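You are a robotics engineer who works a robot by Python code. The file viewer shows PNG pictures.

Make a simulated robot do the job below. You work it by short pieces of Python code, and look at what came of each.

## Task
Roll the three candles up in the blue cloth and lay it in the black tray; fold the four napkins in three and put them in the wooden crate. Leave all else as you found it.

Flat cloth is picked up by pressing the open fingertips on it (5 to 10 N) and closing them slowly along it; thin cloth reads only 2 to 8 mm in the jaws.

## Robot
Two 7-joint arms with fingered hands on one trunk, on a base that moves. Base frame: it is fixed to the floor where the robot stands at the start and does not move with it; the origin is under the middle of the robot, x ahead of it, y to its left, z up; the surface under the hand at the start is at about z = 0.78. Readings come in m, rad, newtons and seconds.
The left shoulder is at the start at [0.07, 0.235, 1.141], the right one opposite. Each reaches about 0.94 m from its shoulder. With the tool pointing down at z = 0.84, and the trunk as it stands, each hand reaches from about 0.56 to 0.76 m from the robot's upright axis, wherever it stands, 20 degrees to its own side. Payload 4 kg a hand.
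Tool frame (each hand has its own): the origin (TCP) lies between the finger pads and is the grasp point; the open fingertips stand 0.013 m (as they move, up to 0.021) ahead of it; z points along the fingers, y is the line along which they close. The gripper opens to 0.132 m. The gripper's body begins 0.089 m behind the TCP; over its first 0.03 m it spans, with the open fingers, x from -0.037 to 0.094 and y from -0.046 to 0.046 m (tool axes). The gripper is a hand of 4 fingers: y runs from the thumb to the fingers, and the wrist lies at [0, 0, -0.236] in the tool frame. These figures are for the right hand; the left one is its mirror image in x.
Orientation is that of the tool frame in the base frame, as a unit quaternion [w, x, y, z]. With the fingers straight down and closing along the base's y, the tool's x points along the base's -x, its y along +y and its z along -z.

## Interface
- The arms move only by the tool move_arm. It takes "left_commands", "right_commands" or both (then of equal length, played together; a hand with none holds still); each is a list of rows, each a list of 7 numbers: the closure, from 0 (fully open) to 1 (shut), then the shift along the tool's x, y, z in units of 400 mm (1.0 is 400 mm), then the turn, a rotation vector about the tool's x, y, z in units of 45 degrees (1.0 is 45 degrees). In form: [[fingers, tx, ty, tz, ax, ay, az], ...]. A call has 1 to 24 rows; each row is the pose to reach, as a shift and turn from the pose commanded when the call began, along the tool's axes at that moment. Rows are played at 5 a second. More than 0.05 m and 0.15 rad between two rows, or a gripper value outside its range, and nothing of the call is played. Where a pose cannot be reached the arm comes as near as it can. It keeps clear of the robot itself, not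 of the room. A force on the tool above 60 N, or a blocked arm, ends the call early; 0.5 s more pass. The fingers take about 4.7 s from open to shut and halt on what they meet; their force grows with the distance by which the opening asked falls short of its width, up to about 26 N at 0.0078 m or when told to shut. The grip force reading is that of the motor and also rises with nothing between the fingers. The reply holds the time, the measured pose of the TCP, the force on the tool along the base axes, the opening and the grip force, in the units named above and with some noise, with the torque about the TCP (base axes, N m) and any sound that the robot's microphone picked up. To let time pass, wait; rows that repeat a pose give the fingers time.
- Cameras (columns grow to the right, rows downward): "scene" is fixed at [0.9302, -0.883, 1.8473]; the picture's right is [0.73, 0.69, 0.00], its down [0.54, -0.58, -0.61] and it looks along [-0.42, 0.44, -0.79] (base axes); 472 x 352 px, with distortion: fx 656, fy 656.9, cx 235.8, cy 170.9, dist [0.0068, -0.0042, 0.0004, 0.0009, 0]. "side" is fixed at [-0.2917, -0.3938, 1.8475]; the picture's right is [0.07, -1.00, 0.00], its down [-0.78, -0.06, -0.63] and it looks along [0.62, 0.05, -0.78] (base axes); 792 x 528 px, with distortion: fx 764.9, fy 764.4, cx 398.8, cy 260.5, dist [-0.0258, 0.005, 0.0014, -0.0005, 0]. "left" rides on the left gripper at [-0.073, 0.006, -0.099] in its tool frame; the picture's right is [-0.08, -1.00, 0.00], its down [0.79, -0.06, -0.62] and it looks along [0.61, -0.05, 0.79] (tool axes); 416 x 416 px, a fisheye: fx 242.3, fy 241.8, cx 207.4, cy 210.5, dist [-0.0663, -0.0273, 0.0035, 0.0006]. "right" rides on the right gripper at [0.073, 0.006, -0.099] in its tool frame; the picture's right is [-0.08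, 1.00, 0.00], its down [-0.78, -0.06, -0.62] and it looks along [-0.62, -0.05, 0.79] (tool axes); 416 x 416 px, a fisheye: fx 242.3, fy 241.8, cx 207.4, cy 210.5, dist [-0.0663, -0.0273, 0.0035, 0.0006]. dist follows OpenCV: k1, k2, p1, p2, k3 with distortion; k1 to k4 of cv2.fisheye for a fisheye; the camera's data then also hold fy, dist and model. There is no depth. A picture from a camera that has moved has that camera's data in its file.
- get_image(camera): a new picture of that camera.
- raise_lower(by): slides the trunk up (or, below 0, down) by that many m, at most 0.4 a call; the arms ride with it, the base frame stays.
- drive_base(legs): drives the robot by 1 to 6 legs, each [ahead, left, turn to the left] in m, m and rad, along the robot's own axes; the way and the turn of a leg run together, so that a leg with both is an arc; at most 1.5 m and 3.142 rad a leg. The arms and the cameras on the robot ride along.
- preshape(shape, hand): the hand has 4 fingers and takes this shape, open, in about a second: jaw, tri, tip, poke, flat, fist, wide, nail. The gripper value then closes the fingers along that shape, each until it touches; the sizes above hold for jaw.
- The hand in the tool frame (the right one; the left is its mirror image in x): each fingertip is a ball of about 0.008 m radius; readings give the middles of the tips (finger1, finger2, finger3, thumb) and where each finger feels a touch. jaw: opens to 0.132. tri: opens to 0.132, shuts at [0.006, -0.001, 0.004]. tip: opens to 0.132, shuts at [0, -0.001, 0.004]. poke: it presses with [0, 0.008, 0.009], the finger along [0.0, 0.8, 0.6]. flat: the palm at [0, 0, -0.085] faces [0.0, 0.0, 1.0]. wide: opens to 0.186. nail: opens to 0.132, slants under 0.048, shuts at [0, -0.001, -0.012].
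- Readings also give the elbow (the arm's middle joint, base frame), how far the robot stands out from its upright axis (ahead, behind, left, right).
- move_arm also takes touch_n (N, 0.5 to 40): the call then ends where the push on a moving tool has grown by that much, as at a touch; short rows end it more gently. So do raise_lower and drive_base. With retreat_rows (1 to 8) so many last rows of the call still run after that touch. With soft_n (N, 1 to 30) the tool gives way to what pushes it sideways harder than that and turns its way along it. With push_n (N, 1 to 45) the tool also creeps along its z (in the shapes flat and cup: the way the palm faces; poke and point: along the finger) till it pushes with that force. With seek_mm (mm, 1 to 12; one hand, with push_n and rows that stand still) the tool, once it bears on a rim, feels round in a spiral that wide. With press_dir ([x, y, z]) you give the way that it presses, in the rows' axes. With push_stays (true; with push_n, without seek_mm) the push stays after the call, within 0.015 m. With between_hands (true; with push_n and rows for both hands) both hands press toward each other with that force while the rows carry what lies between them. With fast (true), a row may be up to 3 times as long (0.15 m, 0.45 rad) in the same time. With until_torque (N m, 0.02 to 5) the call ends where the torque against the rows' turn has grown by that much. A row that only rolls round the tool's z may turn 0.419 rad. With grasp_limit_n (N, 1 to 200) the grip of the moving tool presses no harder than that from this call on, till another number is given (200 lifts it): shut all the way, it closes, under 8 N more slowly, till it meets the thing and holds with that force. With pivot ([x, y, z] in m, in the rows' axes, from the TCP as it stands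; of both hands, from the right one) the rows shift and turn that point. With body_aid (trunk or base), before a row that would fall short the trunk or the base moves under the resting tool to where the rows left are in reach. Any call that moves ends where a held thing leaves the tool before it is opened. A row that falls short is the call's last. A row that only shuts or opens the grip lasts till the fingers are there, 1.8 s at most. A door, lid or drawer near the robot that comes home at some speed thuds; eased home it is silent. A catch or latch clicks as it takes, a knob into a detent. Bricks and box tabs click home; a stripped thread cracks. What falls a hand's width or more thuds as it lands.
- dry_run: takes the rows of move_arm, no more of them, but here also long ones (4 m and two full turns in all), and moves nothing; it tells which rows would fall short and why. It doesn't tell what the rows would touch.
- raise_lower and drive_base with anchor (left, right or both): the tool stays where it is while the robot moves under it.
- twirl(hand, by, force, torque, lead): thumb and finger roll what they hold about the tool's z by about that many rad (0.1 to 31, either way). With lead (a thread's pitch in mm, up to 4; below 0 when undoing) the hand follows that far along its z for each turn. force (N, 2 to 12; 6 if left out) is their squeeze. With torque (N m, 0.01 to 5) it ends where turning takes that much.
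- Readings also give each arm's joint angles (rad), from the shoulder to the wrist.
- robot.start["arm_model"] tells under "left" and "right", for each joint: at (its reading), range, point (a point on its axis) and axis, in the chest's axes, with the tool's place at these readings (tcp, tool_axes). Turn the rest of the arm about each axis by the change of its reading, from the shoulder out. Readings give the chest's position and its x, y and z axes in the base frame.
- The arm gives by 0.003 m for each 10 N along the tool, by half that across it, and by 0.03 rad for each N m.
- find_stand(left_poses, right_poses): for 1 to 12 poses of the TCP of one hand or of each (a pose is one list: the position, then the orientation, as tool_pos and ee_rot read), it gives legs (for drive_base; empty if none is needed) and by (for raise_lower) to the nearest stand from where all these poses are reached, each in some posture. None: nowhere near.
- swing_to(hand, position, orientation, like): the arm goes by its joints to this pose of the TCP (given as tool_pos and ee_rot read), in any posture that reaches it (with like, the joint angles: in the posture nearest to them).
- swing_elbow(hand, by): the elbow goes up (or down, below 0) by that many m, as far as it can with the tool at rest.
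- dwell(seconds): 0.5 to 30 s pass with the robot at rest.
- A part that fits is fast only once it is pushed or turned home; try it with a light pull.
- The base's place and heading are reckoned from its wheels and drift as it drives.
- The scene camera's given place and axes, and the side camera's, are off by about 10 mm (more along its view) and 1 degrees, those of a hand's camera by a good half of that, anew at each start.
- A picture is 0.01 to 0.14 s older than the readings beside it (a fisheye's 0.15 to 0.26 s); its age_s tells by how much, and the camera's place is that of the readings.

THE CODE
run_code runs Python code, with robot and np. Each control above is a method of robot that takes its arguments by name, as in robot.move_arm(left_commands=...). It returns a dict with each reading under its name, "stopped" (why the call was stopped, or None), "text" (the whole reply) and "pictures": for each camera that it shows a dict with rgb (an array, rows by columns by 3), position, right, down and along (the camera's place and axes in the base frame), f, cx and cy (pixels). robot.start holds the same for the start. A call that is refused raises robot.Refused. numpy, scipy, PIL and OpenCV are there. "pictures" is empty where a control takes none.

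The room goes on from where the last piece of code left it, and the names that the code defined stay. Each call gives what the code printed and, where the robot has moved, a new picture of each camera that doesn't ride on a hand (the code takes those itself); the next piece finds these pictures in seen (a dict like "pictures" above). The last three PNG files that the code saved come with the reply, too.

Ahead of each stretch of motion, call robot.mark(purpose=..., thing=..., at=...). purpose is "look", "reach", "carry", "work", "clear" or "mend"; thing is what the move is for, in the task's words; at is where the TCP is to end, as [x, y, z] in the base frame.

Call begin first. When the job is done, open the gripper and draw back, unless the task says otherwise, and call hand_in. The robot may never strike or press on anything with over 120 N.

Request:
begin()

```text
The code runs in /workdir/runs/start0.
time_s: 0.0
left_tool_pos: [0.4756, -0.0922, 0.9876]
left_ee_rot: [-0.003, 0.0, 1.0, -0.002]
left_contact_force: [0.0, 0.0, 0.0]
left_moment: [0.0, 0.0, 0.0]
left_grip_width: 0.1318
left_finger_force: 0.1
left_shape: jaw
left_fingertips: [[-0.0228, 0.0741, 0.0052], [-0.0002, 0.0743, 0.0043], [0.0231, 0.0746, 0.0054], [0.0004, -0.0765, 0.0037]]
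left_joint angles: [2.213, -0.075, -1.883, 1.511, -1.237, 0.661, -1.543]
left_elbow: [0.351, 0.18, 1.3391]
right_tool_pos: [0.3907, -0.4321, 0.98]
right_ee_rot: [0.003, -0.002, 1.0, -0.002]
right_contact_force: [0.0, 0.0, 0.0]
right_moment: [0.0, 0.0, 0.0]
right_grip_width: 0.1318
right_finger_force: 0.1
right_shape: jaw
right_fingertips: [[0.0231, 0.0743, 0.0054], [0.0, 0.0733, 0.0051], [-0.0235, 0.0749, 0.0054], [-0.0001, -0.0743, 0.005]]
right_joint angles: [-0.037, 2.224, 0.086, 2.142, -1.206, 0.546, 0.714]
right_elbow: [0.1089, -0.5102, 1.3529]
trunk travel left (down, up): [-0.621, 0.319]
robot x, y, heading: [0.0002, 0.0022, 0.001]
stands out: [0.58, 0.29, 0.3, 0.6]
chest position: [0.0031, -0.0022, 1.1412]
chest axes: [[1.0, 0.0, -0.0028], [0.0, 1.0, 0.002], [0.0028, -0.002, 1.0]]
at 0 s; pictures: scene, side
```

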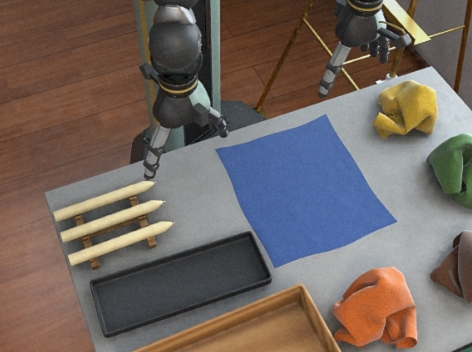

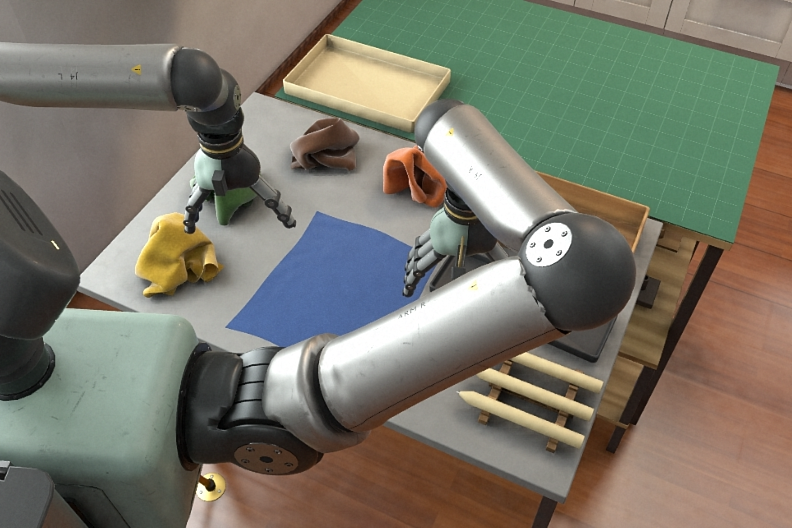

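```python
import numpy as np, cv2, os, json
from PIL import Image
print(robot.start.keys())
print({k:(v if k!='pictures' else None) for k,v in robot.start.items() if k not in('text',)})
for c,p in robot.start['pictures'].items():
    print(c,{k:v for k,v in p.items() if k!='rgb'})
r=robot.get_image(camera='left'); print(r.keys()); print(r['text'])
pl=r['pictures']['left']; print({k:v for k,v in pl.items() if k!='rgb'})
r=robot.get_image(camera='right'); pr=r['pictures']['right']
def up(a,s=2): return cv2.resize(a,None,fx=s,fy=s,interpolation=cv2.INTER_CUBIC)
Image.fromarray(up(np.hstack([pl['rgb'],pr['rgb']]),2)).save('h.png')
Image.fromarray(up(robot.start['pictures']['scene']['rgb'],3)).save('sc.png')
Image.fromarray(up(robot.start['pictures']['side']['rgb'],2)).save('sd.png')
```

```text
dict_keys(['stopped', 'text', 'time_s', 'left_tool_pos', 'left_ee_rot', 'left_contact_force', 'left_moment', 'left_grip_width', 'left_finger_force', 'left_shape', 'left_fingertips', 'left_joint angles', 'left_elbow', 'right_tool_pos', 'right_ee_rot', 'right_contact_force', 'right_moment', 'right_grip_width', 'right_finger_force', 'right_shape', 'right_fingertips', 'right_joint angles', 'right_elbow', 'trunk travel left (down, up)', 'robot x, y, heading', 'stands out', 'chest position', 'chest axes', 'pictures', 'arm_model'])
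{'stopped': None, 'time_s': 0.0, 'left_tool_pos': [0.4756, -0.0922, 0.9876], 'left_ee_rot': [-0.003, 0.0, 1.0, -0.002], 'left_contact_force': [0.0, 0.0, 0.0], 'left_moment': [0.0, 0.0, 0.0], 'left_grip_width': 0.1318, 'left_finger_force': 0.1, 'left_shape': 'jaw', 'left_fingertips': [[-0.0228, 0.0741, 0.0052], [-0.0002, 0.0743, 0.0043], [0.0231, 0.0746, 0.0054], [0.0004, -0.0765, 0.0037]], 'left_joint angles': [2.213, -0.075, -1.883, 1.511, -1.237, 0.661, -1.543], 'left_elbow': [0.351, 0.18, 1.3391], 'right_tool_pos': [0.3907, -0.4321, 0.98], 'right_ee_rot': [0.003, -0.002, 1.0, -0.002], 'right_contact_force': [0.0, 0.0, 0.0], 'right_moment': [0.0, 0.0, 0.0], 'right_grip_width': 0.1318, 'right_finger_force': 0.1, 'right_shape': 'jaw', 'right_fingertips': [[0.0231, 0.0743, 0.0054], [0.0, 0.0733, 0.0051], [-0.0235, 0.0749, 0.0054], [-0.0001, -0.0743, 0.005]], 'right_joint angles': [-0.037, 2.224, 0.086, 2.142, -1.206, 0.546, 0.714], 'right_elbow': [0.1089, -0.5102, 1.3529], 'trunk travel left (down, up)': [-0.621, 0.319], 'robot x, y, heading': [0.0002, 0.0022, 0.001], 'stands out': [0.58, 0.29, 0.3, 0.6], 'chest position': [0.0031, -0.0022, 1.1412], 'chest axes': [[1.0, 0.0, -0.0028], [0.0, 1.0, 0.002], [0.0028, -0.002, 1.0]], 'pictures': None, 'arm_model': {'left': {'at': [2.21255, -0.07522, -1.88408, 1.51128, -1.23726, 0.66131, -1.54252], 'range': [[-1.15192, 2.96706], [-0.40143, 2.56563], [-2.56563, 2.56563], [0.03491, 2.51327], [-1.46608, 1.46608], [-2.00713, 2.00713], [-3.00197, 3.00197]], 'point': [[0.0667, 0.1645, 0.0001], [0.0668, 0.2378, 0.0], [0.1498, 0.23, 0.0625], [0.3477, 0.1822, 0.1991], [0.4214, -0.085, 0.148], [0.4697, -0.0868, 0.0862], [0.4698, -0.0872, 0.0312]], 'axis': [[0.0, -1.0, 0.002], [-0.6008, 0.0016, 0.7994], [-0.7971, 0.074, -0.5993], [0.5901, 0.3058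, -0.7472], [-0.7881, 0.0175, -0.6153], [0.0277, 0.9996, -0.0071], [-0.0013, 0.0071, 1.0]], 'slides': [False, False, False, False, False, False, False], 'tcp': [0.47, -0.0885, -0.1502], 'tool_axes': [[-1.0, -0.0006, -0.0013], [-0.0006, 1.0, -0.0071], [0.0013, -0.0071, -1.0]]}, 'right': {'at': [-0.03613, 2.22268, 0.08587, 2.141, -1.20602, 0.54611, 0.71367], 'range': [[-1.15192, 2.96706], [-0.40143, 2.56563], [-2.56563, 2.56563], [0.03491, 2.51327], [-1.46608, 1.46608], [-2.00713, 2.00713], [-3.00197, 3.00197]], 'point': [[0.0667, -0.16, 0.0008], [0.0667, -0.2333, 0.0009], [0.0688, -0.316, 0.0643], [0.1051, -0.5073, 0.2132], [0.3549, -0.3951, 0.1462], [0.3824, -0.4263, 0.0797], [0.3831, -0.4267, 0.0247]], 'axis': [[0.0, -1.0, 0.002], [-0.9994, 0.0001, 0.0332], [0.0202, -0.7937, 0.608], [-0.0595, 0.6061, 0.7932], [0.5556, -0.64, 0.5307], [0.7535, 0.6574, 0.0039], [0.0117, -0.0075, -0.9999]], 'slides': [False, False, False, False, False, False, False], 'tcp': [0.3852, -0.4281, -0.1567], 'tool_axes': [[-0.9999, -0.0038, -0.0116], [-0.0037, 1.0, -0.0075], [0.0117, -0.0075, -0.9999]]}}}
scene {'position': array([ 0.9302, -0.883 ,  1.8473]), 'right': array([0.728 , 0.6856, 0.    ]), 'down': array([ 0.5446, -0.5783, -0.6074]), 'along': array([-0.4164,  0.4422, -0.7944]), 'f': 656.0, 'cx': 235.8, 'cy': 170.9, 'fy': 656.9, 'dist': array([ 0.0068, -0.0042,  0.0004,  0.0009,  0.    ]), 'model': 'radial', 'age_s': 0.089}
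right {'position': array([ 0.3177, -0.4263,  1.0794]), 'right': array([ 0.0739,  0.9973, -0.0055]), 'down': array([ 0.7806, -0.0545,  0.6226]), 'along': array([ 0.6206, -0.0503, -0.7825]), 'f': 242.3, 'cx': 207.4, 'cy': 210.5, 'fy': 241.8, 'dist': array([-0.0663, -0.0273,  0.0035,  0.0006]), 'model': 'fisheye', 'age_s': 0.231}
left {'position': array([ 0.5498, -0.086 ,  1.0861]), 'right': array([ 0.0782, -0.9969,  0.0053]), 'down': array([-0.7828, -0.0582,  0.6195]), 'along': array([-0.6173, -0.0525, -0.785 ]), 'f': 242.3, 'cx': 207.4, 'cy': 210.5, 'fy': 241.8, 'dist': array([-0.0663, -0.0273,  0.0035,  0.0006]), 'model': 'fisheye', 'age_s': 0.176}
side {'position': array([-0.2917, -0.3938,  1.8475]), 'right': array([ 0.0726, -0.9974,  0.    ]), 'down': array([-0.7779, -0.0566, -0.6258]), 'along': array([ 0.6241,  0.0454, -0.78  ]), 'f': 764.9, 'cx': 398.8, 'cy': 260.5, 'fy': 764.4, 'dist': array([-0.0258,  0.005 ,  0.0014, -0.0005,  0.    ]), 'model': 'radial', 'age_s': 0.085}
dict_keys(['stopped', 'text', 'taken', 'pictures'])
taken
{'position': array([ 0.5498, -0.086 ,  1.0861]), 'right': array([ 0.0782, -0.9969,  0.0053]), 'down': array([-0.7828, -0.0582,  0.6195]), 'along': array([-0.6173, -0.0525, -0.785 ]), 'f': 242.3, 'cx': 207.4, 'cy': 210.5, 'fy': 241.8, 'dist': array([-0.0663, -0.0273,  0.0035,  0.0006]), 'model': 'fisheye', 'age_s': 0.176}
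at 0 s; pictures: h.png, sc.png, sd.png
```

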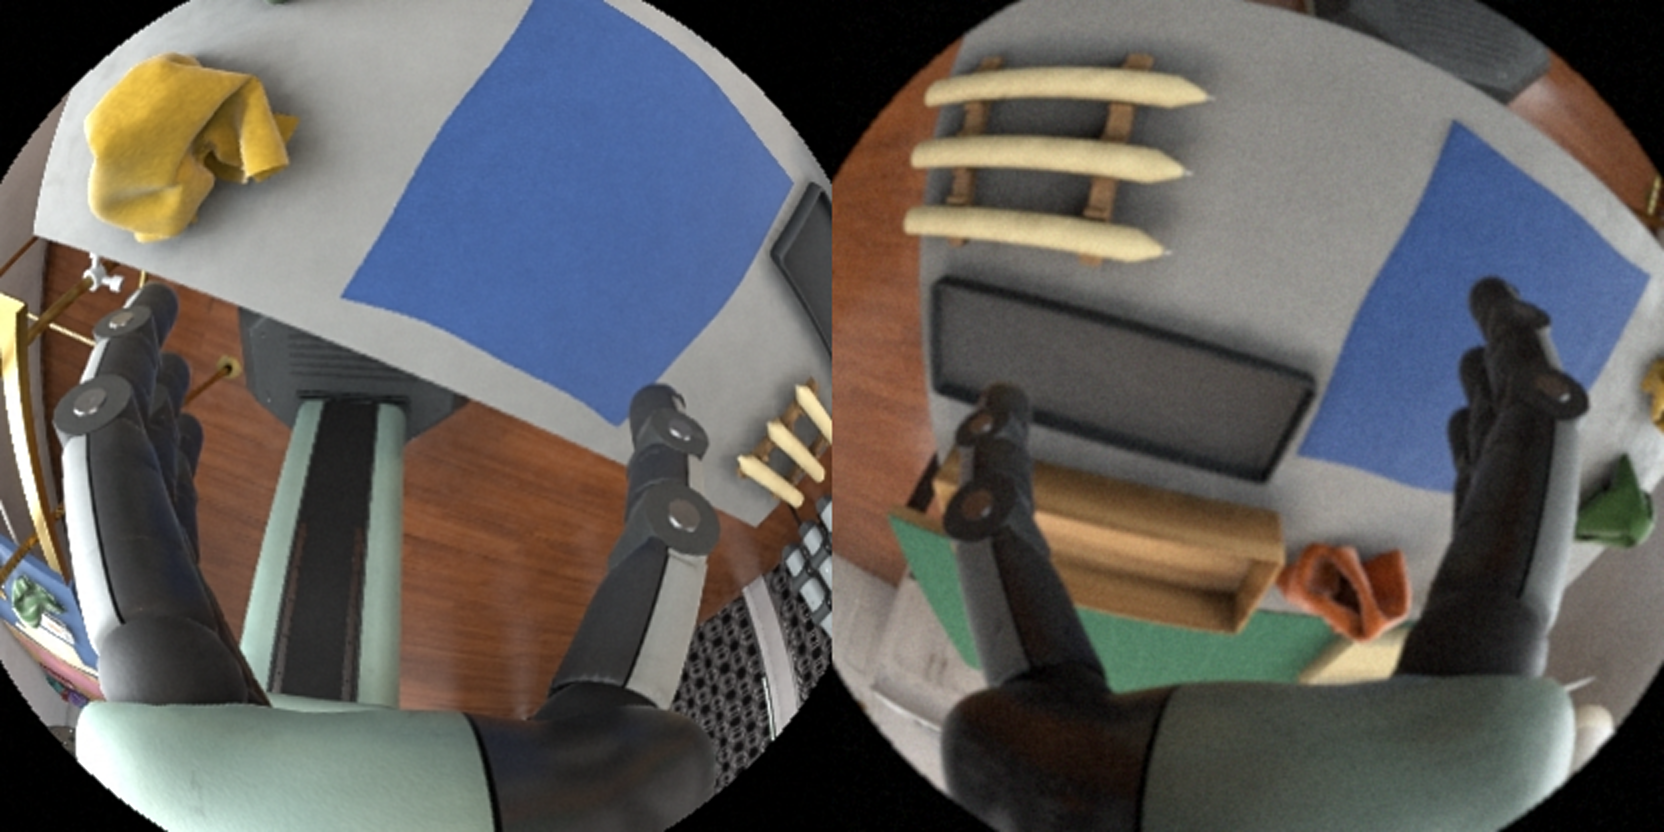

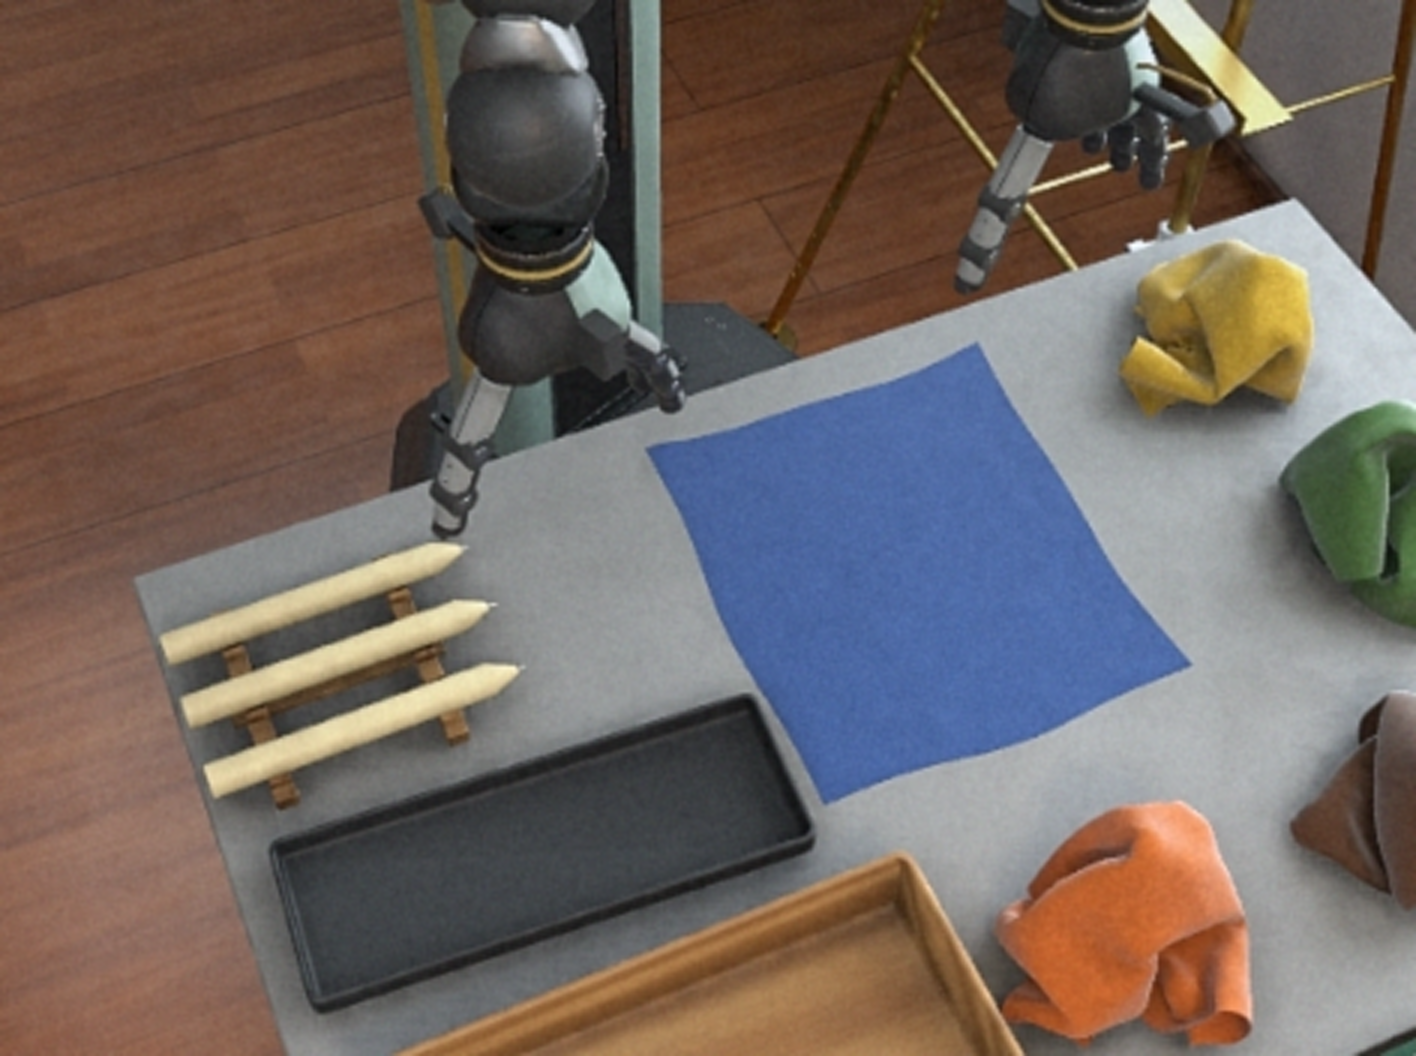

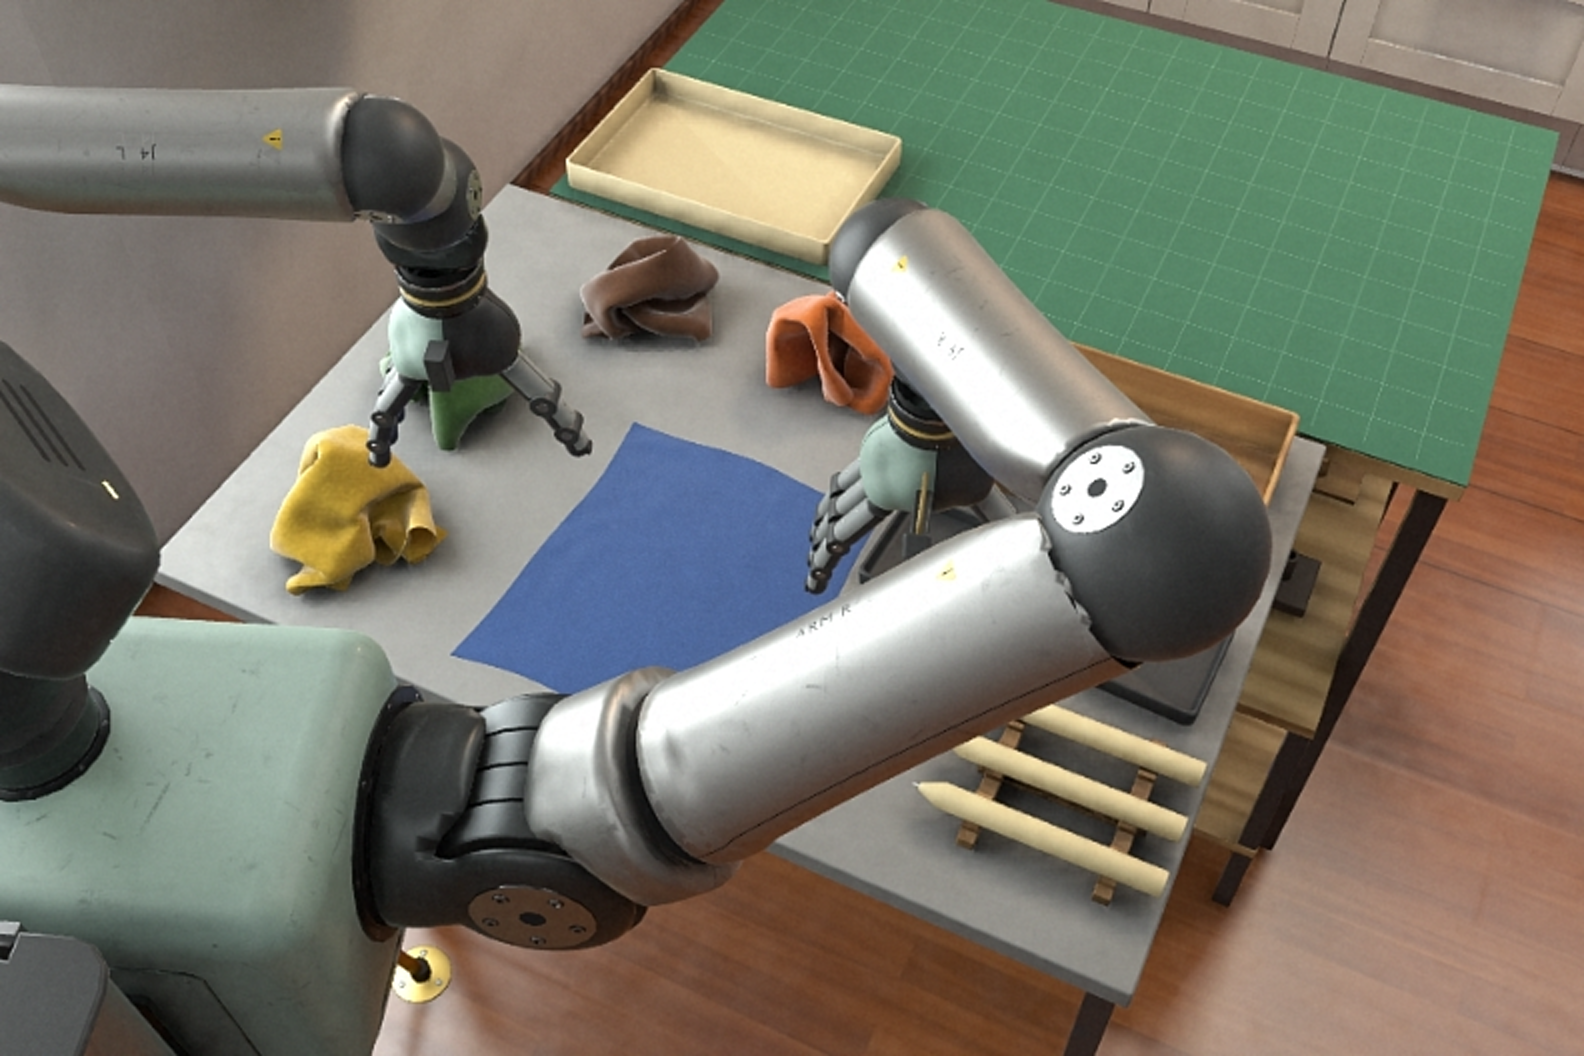

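```python
src = r'''
import numpy as np, cv2
from PIL import Image
from scipy.spatial.transform import Rotation as Rot
def up(a,s=2): return cv2.resize(a,None,fx=s,fy=s,interpolation=cv2.INTER_CUBIC)
def camR(p):
    R=np.array([p['right'],p['down'],p['along']],float)
    u,_,vt=np.linalg.svd(R); return u@vt
def Kof(p): return np.array([[p['f'],0,p['cx']],[0,p.get('fy',p['f']),p['cy']],[0,0,1.]])
def proj(p,X):
    X=np.asarray(X,float); sh=X.shape[:-1]; X=X.reshape(-1,3)
    c=(X-p['position'])@camR(p).T
    d=np.asarray(p['dist'],float)
    if p['model']=='fisheye':
        r=np.hypot(c[:,0],c[:,1])+1e-12; th=np.arctan2(r,c[:,2])
        td=th*(1+d[0]*th**2+d[1]*th**4+d[2]*th**6+d[3]*th**8)
        x=td*c[:,0]/r; y=td*c[:,1]/r
        x=np.where(th>1.35,1e3,x)
    else:
        a=c[:,0]/c[:,2]; b=c[:,1]/c[:,2]; r2=a*a+b*b
        k=1+d[0]*r2+d[1]*r2**2+d[4]*r2**3
        x=a*k+2*d[2]*a*b+d[3]*(r2+2*a*a); y=b*k+d[2]*(r2+2*b*b)+2*d[3]*a*b
    return np.stack([x*p['f']+p['cx'],y*p['fy']+p['cy']],-1).reshape(*sh,2)
def ray(p,uv):
    uv=np.asarray(uv,float).reshape(-1,2); d=np.asarray(p['dist'],float)
    if p['model']=='fisheye':
        x=(uv[:,0]-p['cx'])/p['f']; y=(uv[:,1]-p['cy'])/p['fy']; td=np.hypot(x,y)+1e-12
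        th=td.copy()
        for _ in range(30):
            f=th*(1+d[0]*th**2+d[1]*th**4+d[2]*th**6+d[3]*th**8)-td
            th-=f/(1+3*d[0]*th**2+5*d[1]*th**4+7*d[2]*th**6+9*d[3]*th**8)
        c=np.stack([np.sin(th)*x/td,np.sin(th)*y/td,np.cos(th)],-1)
    else:
        n=cv2.undistortPoints(uv.reshape(-1,1,2),Kof(p),d).reshape(-1,2)
        c=np.c_[n,np.ones(len(n))]; c/=np.linalg.norm(c,axis=1)[:,None]
    return c@camR(p)
def bp(p,uv,z=0.78):
    d=ray(p,uv); t=(z-p['position'][2])/d[:,2]
    o=p['position']+d*t[:,None]
    return o[0] if np.ndim(uv)==1 else o
def tri(ps,uvs):
    A=np.zeros((3,3));b=np.zeros(3);ds=[]
    for p,uv in zip(ps,uvs):
        d=ray(p,uv)[0];M=np.eye(3)-np.outer(d,d);A+=M;b+=M@p['position'];ds.append(M)
    X=np.linalg.solve(A,b)
    return X,[round(float(np.linalg.norm(M@(X-p['position']))),4) for M,p in zip(ds,ps)]
'''
open('/workdir/lib1.py','w').write(src); exec(src)
S0=dict(robot.start['pictures']); S0['left']=pl; S0['right']=pr
# correspondences (full-res pixels)
def s3(u,v): return ((u+.5)/3-.5,(v+.5)/3-.5)
def s2(u,v): return ((u+.5)/2-.5,(v+.5)/2-.5)
cor={'nearL':dict(scene=s3(978,343),side=s2(451,655),left=s2(341,297),right=s2(1651-832,277)),
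'nearR':dict(scene=s3(646,448),left=s2(618,427),right=s2(1453-832,120)),
'farL':dict(scene=s3(1192,664),side=s2(635,422)),
'farR':dict(scene=s3(826,804),left=s2(794,183),right=s2(1298-832,454)),
'tabNR':dict(scene=s3(135,579),side=s2(1133,995),left=s2(757,526)),
'tabNL':dict(scene=s3(1296,199),left=s2(34,233)),
'wick1':dict(scene=s3(467,548),side=s2(915,784),right=s2(1213-832,98)),
'wick2':dict(scene=s3(496,605),right=s2(1192-832,173)),
'wick3':dict(scene=s3(524,668),right=s2(1171-832,253)),
}
for k,v in cor.items():
    X,e=tri([S0[c] for c in v],list(v.values()))
    print(k,X.round(4),e,{c:bp(S0[c],v[c]).round(3)[:2].tolist() for c in v})
```

```text
nearL [ 0.4093 -0.0458  0.7723] [0.0101, 0.0058, 0.0016, 0.007] {'scene': [0.407, -0.04], 'side': [0.399, -0.052], 'left': [0.414, -0.047], 'right': [0.411, -0.062]}
nearR [ 0.3134 -0.2881  0.7835] [0.0119, 0.0056, 0.0105] {'scene': [0.299, -0.277], 'left': [0.316, -0.285], 'right': [0.319, -0.296]}
farL [ 0.679  -0.1648  0.7749] [0.0038, 0.0038] {'scene': [0.681, -0.164], 'side': [0.672, -0.169]}
farR [ 0.5847 -0.4046  0.7862] [0.0058, 0.0056, 0.0025] {'scene': [0.577, -0.402], 'left': [0.589, -0.406], 'right': [0.593, -0.406]}
tabNR [ 0.1454 -0.5994  0.7835] [0.0118, 0.0037, 0.0118] {'scene': [0.13, -0.59], 'side': [0.145, -0.603], 'left': [0.159, -0.596]}
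tabNL [0.4887 0.2539 0.769 ] [0.0037, 0.0037] {'scene': [0.492, 0.248], 'left': [0.491, 0.237]}
wick1 [ 0.2979 -0.4412  0.8109] [0.0074, 0.0088, 0.0124] {'scene': [0.272, -0.422], 'side': [0.305, -0.443], 'right': [0.309, -0.448]}
wick2 [ 0.3507 -0.4597  0.8307] [0.0017, 0.0017] {'scene': [0.321, -0.44], 'right': [0.359, -0.465]}
wick3 [ 0.3958 -0.4776  0.8266] [0.0025, 0.0025] {'scene': [0.37, -0.461], 'right': [0.412, -0.485]}
at 0 s; pictures: none, as the robot has not moved
```

```python
for c,box,s in [('scene',(140,90,240,190),8),('scene',(300,40,400,110),8),('side',(170,170,310,250),7)]:
    pass
def fingertips_world(r,h):
    q=r[h+'_ee_rot']; R=Rot.from_quat([q[1],q[2],q[3],q[0]])
    return np.array(r[h+'_tool_pos'])+R.apply(r[h+'_fingertips'])
def crop(a,box,s,pts=None,grid=None):
    x0,y0,x1,y1=box
    b=up(a[y0:y1,x0:x1],s).copy()
    if pts is not None:
        for u,v in pts: cv2.circle(b,(int((u-x0+.5)*s),int((v-y0+.5)*s)),3,(255,0,0),-1)
    if grid:
        for u in range((x0//grid+1)*grid,x1,grid):
            X=int((u-x0+.5)*s); cv2.line(b,(X,0),(X,8),(255,255,0),1); cv2.putText(b,str(u),(X-12,20),0,.4,(255,255,0),1)
        for v in range((y0//grid+1)*grid,y1,grid):
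            Y=int((v-y0+.5)*s); cv2.line(b,(0,Y),(8,Y),(255,255,0),1); cv2.putText(b,str(v),(10,Y+4),0,.4,(255,255,0),1)
    return b
ft=np.vstack([fingertips_world(robot.start,'left'),fingertips_world(robot.start,'right')])
def avg(cam,n=6):
    ps=[robot.get_image(camera=cam)['pictures'][cam] for _ in range(n)]
    p=dict(ps[-1]); p['rgb']=np.mean([q['rgb'].astype(float) for q in ps],0).round().astype(np.uint8); return p
A0={c:avg(c) for c in ['scene','side','left','right']}
print(np.std(A0['scene']['rgb'].astype(float)-S0['scene']['rgb']))
for c in['scene','side']: print(c,proj(S0[c],ft).round(1))
Image.fromarray(crop(A0['scene']['rgb'],(130,20,410,200),5,proj(S0['scene'],ft),10)).save('a.png')
Image.fromarray(crop(A0['side']['rgb'],(170,170,450,320),5,proj(S0['side'],ft),10)).save('b.png')
```

```text
2.2945191562680125
scene [[382.2  60.6]
 [372.7  54.5]
 [362.8  49.1]
 [323.1  95.5]
 [207.7 125.7]
 [216.6 132.6]
 [227.  139.2]
 [154.5 182. ]]
side [[194.4 199.9]
 [190.6 210.2]
 [186.8 221.9]
 [287.7 215.1]
 [407.2 282.7]
 [408.9 269.9]
 [408.8 257.3]
 [511.1 275.1]]
at 0 s; pictures: a.png, b.png
```

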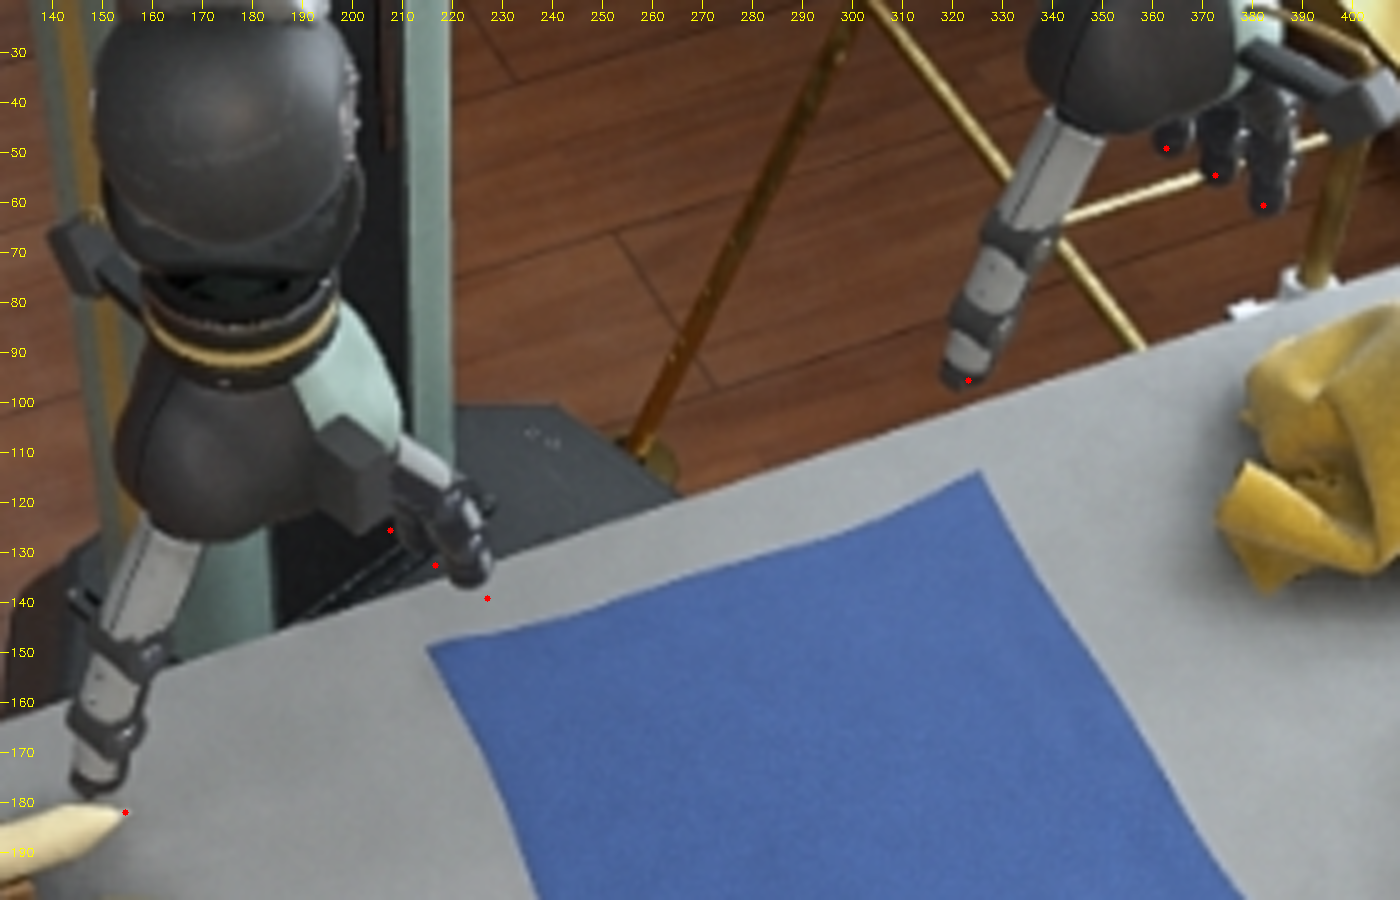

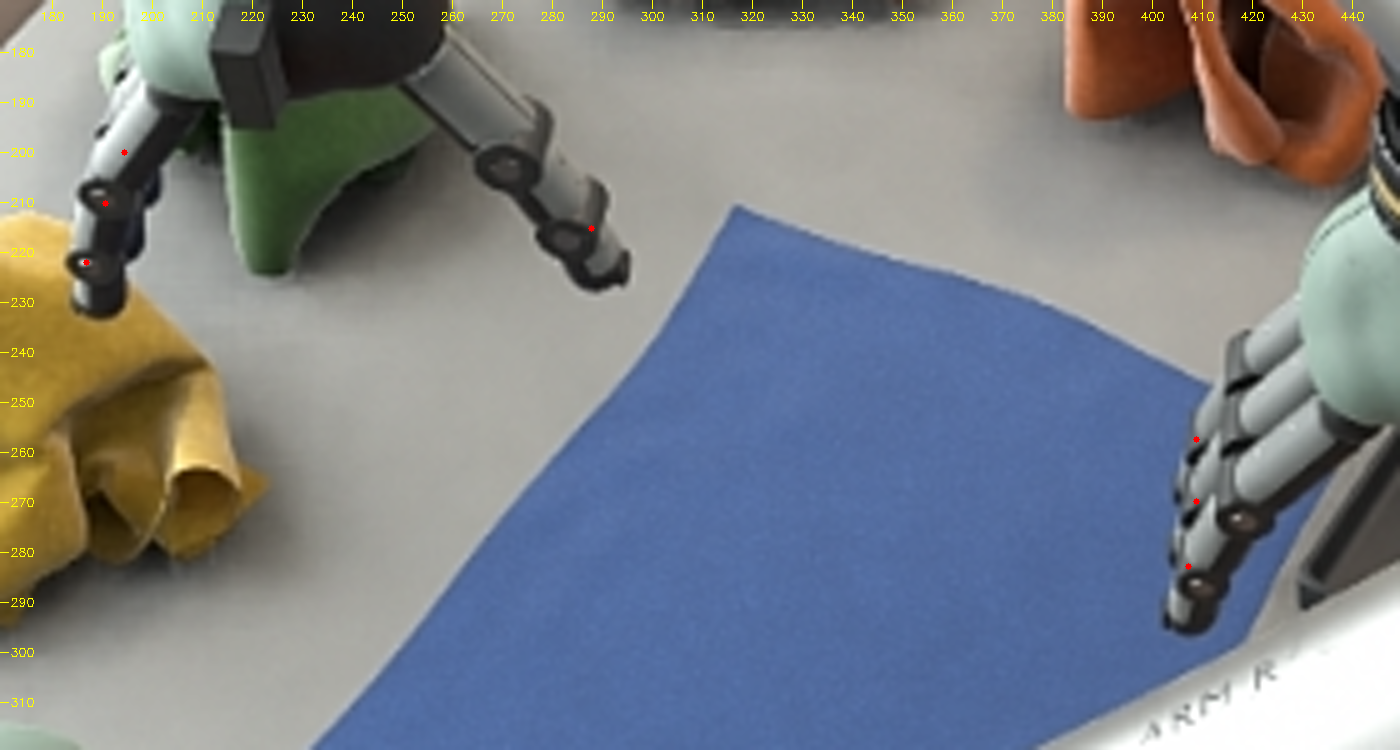

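```python
from scipy.optimize import least_squares
CORR={c:np.zeros(6) for c in ['scene','side','left','right']}
def fix(p,c,x=None):
    x=CORR[c] if x is None else x
    q=dict(p); R=camR(p)
    q['position']=np.asarray(p['position'])+x[:3]@R
    R2=Rot.from_rotvec(x[3:]).as_matrix()@R
    q['right'],q['down'],q['along']=R2
    return q
OBS=[] # (cam,pic,name,uv,sigma)
for k,v in cor.items():
    for c,uv in v.items(): OBS.append((c,S0[c],k,np.array(uv),1.0))
KNOWN={'L1':ft[0],'L2':ft[1],'L3':ft[2],'LT':ft[3],'R1':ft[4],'R3':ft[6],'RT':ft[7]}
for c,k,uv in [('scene','L1',(383.2,58.5)),('scene','L2',(373.6,52.5)),('scene','L3',(363.5,46.8)),('scene','LT',(322,93)),('scene','R3',(223.3,132.8)),('scene','RT',(148.7,174.8)),('side','L3',(189.2,228.5)),('side','LT',(289.5,223.5)),('side','R1',(407.5,292))]:
    OBS.append((c,S0[c],k,np.array(uv),2.0))
FLAT={'nearL':.002,'nearR':.002,'farL':.002,'farR':.002,'tabNR':0,'tabNL':0}
def bundle(ztab=(0.78,0.01),verbose=True):
    names=sorted({o[2] for o in OBS}-set(KNOWN)); cams=list(CORR)
    X0=[]
    for n in names:
        os_=[o for o in OBS if o[2]==n]
        X0.append(tri([fix(o[1],o[0]) for o in os_],[o[3] for o in os_])[0] if len(os_)>1 else bp(fix(os_[0][1],os_[0][0]),os_[0][3]))
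    x0=np.r_[np.concatenate([CORR[c] for c in cams]),0.78,np.ravel(X0)]
    def res(x):
        C={c:x[6*i:6*i+6] for i,c in enumerate(cams)}; zt=x[24]; P=dict(zip(names,x[25:].reshape(-1,3))); P.update(KNOWN)
        r=[(proj(fix(p,c,C[c]),P[n])-uv)/s for c,p,n,uv,s in OBS]
        for c in cams:
            k=1 if c in('scene','side') else .6
            r.append(C[c]/(k*np.array([.007,.007,.012,.011,.011,.011])))
        r.append([(P[n][2]-zt-h)/.0007 for n,h in FLAT.items() if n in P]); r.append([(zt-ztab[0])/ztab[1]])
        return np.concatenate(r)
    s=least_squares(res,x0,loss='soft_l1',f_scale=2,x_scale=.01)
    for i,c in enumerate(cams): CORR[c]=s.x[6*i:6*i+6]
    P=dict(zip(names,s.x[25:].reshape(-1,3)))
    if verbose:
        print('zt',s.x[24]); print({c:CORR[c].round(4).tolist() for c in cams})
        r=res(s.x)
        for i,o in enumerate(OBS):
            if np.abs(r[2*i:2*i+2]).max()>1.2: print('res',o[0],o[2],(r[2*i:2*i+2]*o[4]).round(1))
    return P,s.x[24]
P,zt=bundle()
for k in P: print(k,P[k].round(4))
d=P['tabNL']-P['tabNR']; print(np.degrees(np.arctan2(d[1],d[0]))-90, np.linalg.norm(d))
```

```text
zt 0.7799557960911645
{'scene': [0.0066, 0.0011, 0.0044, 0.0074, 0.0005, 0.0269], 'side': [0.001, -0.0026, -0.0007, -0.0082, 0.003, 0.0], 'left': [0.0002, 0.0007, -0.0034, 0.0028, 0.0006, 0.0047], 'right': [0.0041, 0.0006, -0.0065, -0.0026, -0.0008, -0.0126]}
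farL [ 0.6888 -0.1628  0.782 ]
farR [ 0.5909 -0.4022  0.7822]
nearL [ 0.4137 -0.0464  0.7817]
nearR [ 0.3159 -0.2866  0.7818]
tabNL [0.4907 0.2436 0.7799]
tabNR [ 0.1576 -0.6009  0.78  ]
wick1 [ 0.3055 -0.4392  0.8039]
wick2 [ 0.3521 -0.456   0.8035]
wick3 [ 0.4012 -0.4749  0.8049]
-21.525287108316633 0.9077837011514684
at 0 s; pictures: none, as the robot has not moved
```

```python
TA=np.radians(-22.0); U=np.array([np.cos(TA),np.sin(TA),0]); V=np.array([-np.sin(TA),np.cos(TA),0]); Z=np.array([0,0,1.])
ZT=0.78
def W(u,v,z=None):
    return u*U+v*V+(ZT if z is None else z)*Z
def T(X):
    X=np.asarray(X); return np.stack([X@U,X@V,X[...,2]],-1)
def ortho(p,c,box=(0.3,1.1,-0.55,0.5),z=None,res=0.001,grid=0.05,pts=None,raw=False):
    z=ZT if z is None else z
    q=fix(p,c); u0,u1,v0,v1=box
    us=np.arange(u1,u0,-res); vs=np.arange(v1,v0,-res)
    X=us[:,None,None]*U+vs[None,:,None]*V+z*Z
    uv=proj(q,X).astype(np.float32)
    im=cv2.remap(p['rgb'],uv[...,0],uv[...,1],cv2.INTER_CUBIC)
    if raw: return im
    if grid:
        ov=im.copy()
        for u in np.arange(np.ceil(u0/grid)*grid,u1,grid):
            y=int(round((u1-u)/res)); cv2.line(ov,(0,y),(im.shape[1],y),(255,255,255),1)
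        for v in np.arange(np.ceil(v0/grid)*grid,v1,grid):
            x=int(round((v1-v)/res)); cv2.line(ov,(x,0),(x,im.shape[0]),(255,255,255),1)
        im=cv2.addWeighted(im,.78,ov,.22,0)
        for u in np.arange(np.ceil(u0/grid)*grid,u1,grid):
            y=int(round((u1-u)/res)); cv2.putText(im,'%.2f'%u,(0,y+4),0,.4,(255,255,0),1)
        for v in np.arange(np.ceil(v0/grid)*grid,v1,grid):
            x=int(round((v1-v)/res)); cv2.putText(im,'%.2f'%v,(x-16,10),0,.4,(255,255,0),1)
    if pts is not None:
        for a in pts: cv2.circle(im,(int(round((v1-a[1])/res)),int(round((u1-a[0])/res))),3,(255,0,0),-1)
    return im
def save(n,a): Image.fromarray(np.ascontiguousarray(a)).save(n)
for k in P: print(k,T(P[k]).round(4))
save('a.png',ortho(A0['scene'],'scene'))
save('b.png',ortho(A0['side'],'side',box=(0.3,1.3,-0.55,0.5)))
save('c.png',ortho(A0['right'],'right'))
```

```text
farL [0.6996 0.1071 0.782 ]
farR [ 0.6986 -0.1516  0.7822]
nearL [0.4009 0.1119 0.7817]
nearR [ 0.4003 -0.1474  0.7818]
tabNL [0.3637 0.4097 0.7799]
tabNR [ 0.3713 -0.4981  0.78  ]
wick1 [ 0.4478 -0.2927  0.8039]
wick2 [ 0.4973 -0.2908  0.8035]
wick3 [ 0.5499 -0.2901  0.8049]
at 0 s; pictures: a.png, b.png, c.png
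```

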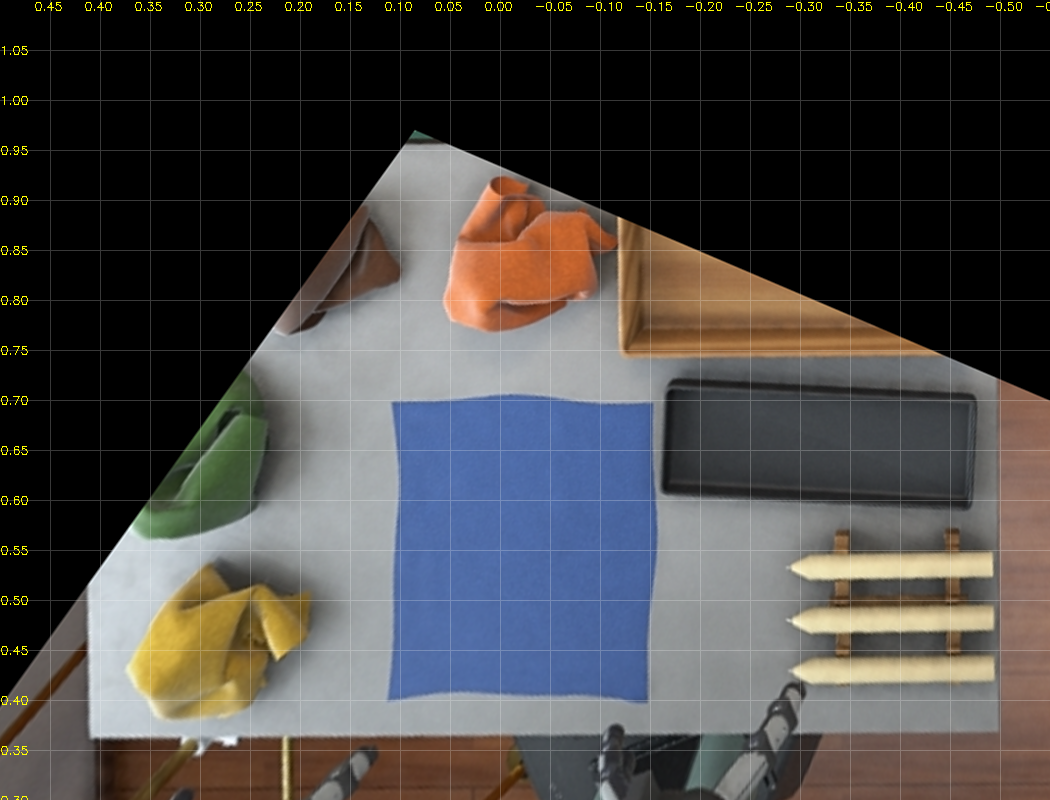

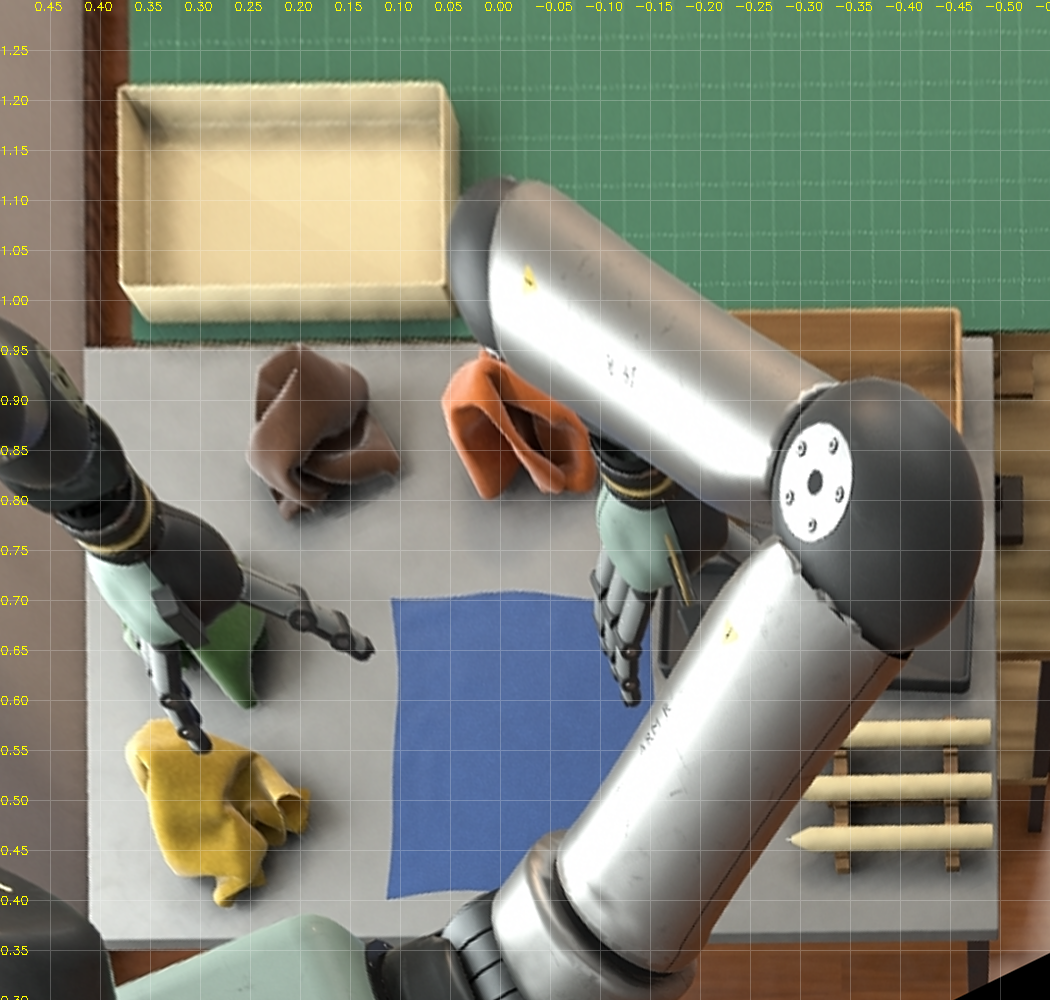

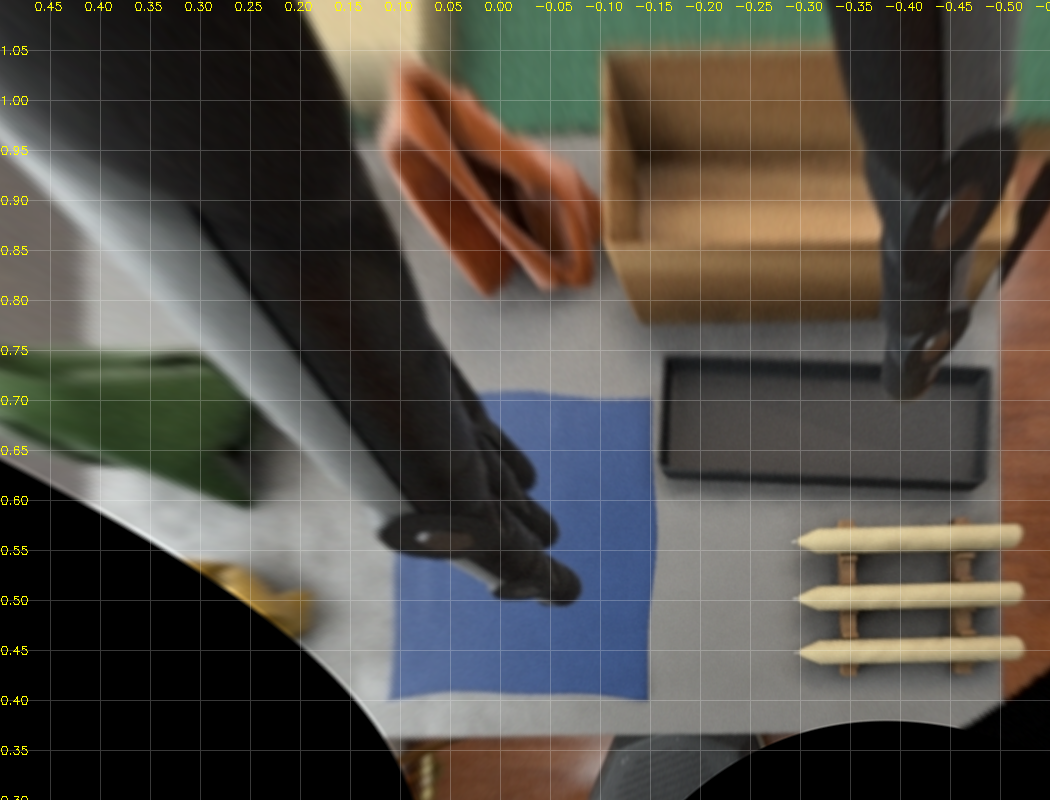

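```python
AM=robot.start['arm_model']
def rod(a,t):
    K=np.array([[0,-a[2],a[1]],[a[2],0,-a[0]],[-a[1],a[0],0]]); return np.eye(3)+np.sin(t)*K+(1-np.cos(t))*K@K
def fk(h,q):
    m=AM[h]; R=np.eye(3); t=np.zeros(3); pts=[];axs=[]
    for i in range(7):
        a=np.array(m['axis'][i]); a=a/np.linalg.norm(a); p=np.array(m['point'][i])
        pts.append(R@p+t); axs.append(R@a)
        Ri=rod(a,q[i]-m['at'][i]); t=t+R@(p-Ri@p); R=R@Ri
    return R@np.array(m['tcp'])+t, R@np.array(m['tool_axes']).T, np.array(pts), np.array(axs)
def ik(h,p,R,q0,it=80,margin=0.04):
    lo,hi=np.array(AM[h]['range']).T; lo=lo+margin; hi=hi-margin; q=np.clip(np.array(q0,float),lo,hi)
    for _ in range(it):
        x,Rx,pts,axs=fk(h,q)
        e=np.r_[p-x,0.3*Rot.from_matrix(R@Rx.T).as_rotvec()]
        if np.linalg.norm(e)<3e-4: break
        J=np.vstack([np.cross(axs,x-pts).T,0.3*axs.T]); w=np.ones(7)
        for k in range(3):
            Jw=J*w; dq=w*(Jw.T@np.linalg.solve(Jw@Jw.T+1e-4*np.eye(6),e))
            bad=((q>=hi-1e-9)&(dq>0))|((q<=lo+1e-9)&(dq<0))
            if not bad.any(): break
            w[bad]=0
        dq*=min(1,0.3/(np.abs(dq).max()+1e-9)); q=np.clip(q+dq,lo,hi)
    return q,np.linalg.norm(e)
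for h in['left','right']:
    x,R,pts,axs=fk(h,np.zeros(7)); print(h,x.round(3),'\n',pts.round(3),'\n',axs.round(2),'\n',R.round(2))
sc=fix(A0['scene'],'scene'); sd=fix(A0['side'],'side'); lf=fix(A0['left'],'left')
print('gold foot',T(bp(sc,(259,111),0)),T(bp(sd,(211,487),0)),T(bp(lf,s2(229,367),0)))
print('table leg',T(bp(sd,(545,520),0.4)))
print('wall base',T(bp(sc,(415,52),0)),T(bp(sd,(280,70),0)))
save('a.png',ortho(A0['scene'],'scene',box=(-0.9,0.6,-0.6,1.2),z=0,res=.002,grid=.1))
save('b.png',ortho(A0['left'],'left',box=(-0.9,0.6,-0.6,1.2),z=0,res=.002,grid=.1))
save('c.png',up(A0['left']['rgb'],3))
```

```text
left [ 0.069  0.236 -0.942] 
 [[ 0.067  0.164  0.   ]
 [ 0.067  0.238 -0.   ]
 [ 0.067  0.237 -0.104]
 [ 0.099  0.237 -0.347]
 [ 0.069  0.236 -0.628]
 [ 0.069  0.236 -0.706]
 [ 0.069  0.236 -0.761]] 
 [[ 0. -1.  0.]
 [ 1.  0.  0.]
 [-0.  0.  1.]
 [ 0. -1.  0.]
 [ 1. -0.  0.]
 [ 0. -1.  0.]
 [-0.  0.  1.]] 
 [[-0.  1.  0.]
 [ 1.  0. -0.]
 [-0.  0. -1.]]
right [ 0.069 -0.235 -0.941] 
 [[ 0.067 -0.16   0.001]
 [ 0.067 -0.233  0.001]
 [ 0.067 -0.234 -0.103]
 [ 0.099 -0.234 -0.346]
 [ 0.069 -0.235 -0.627]
 [ 0.069 -0.235 -0.705]
 [ 0.069 -0.235 -0.76 ]] 
 [[ 0. -1.  0.]
 [-1.  0. -0.]
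 [ 0. -0. -1.]
 [-0. -1.  0.]
 [-1.  0. -0.]
 [-0. -1.  0.]
 [ 0. -0. -1.]] 
 [[ 0.  1.  0.]
 [ 1. -0. -0.]
 [-0.  0. -1.]]
gold foot [-0.29212311  0.30951838  0.        ] [0.36101949 0.29582361 0.        ] [-0.28718753  0.29143633  0.        ]
table leg [ 0.48542729 -0.48461822  0.4       ]
wall base [-0.34053383  1.03436585  0.        ] [1.89266089 1.0451836  0.        ]
at 0 s; pictures: a.png, b.png, c.png
```

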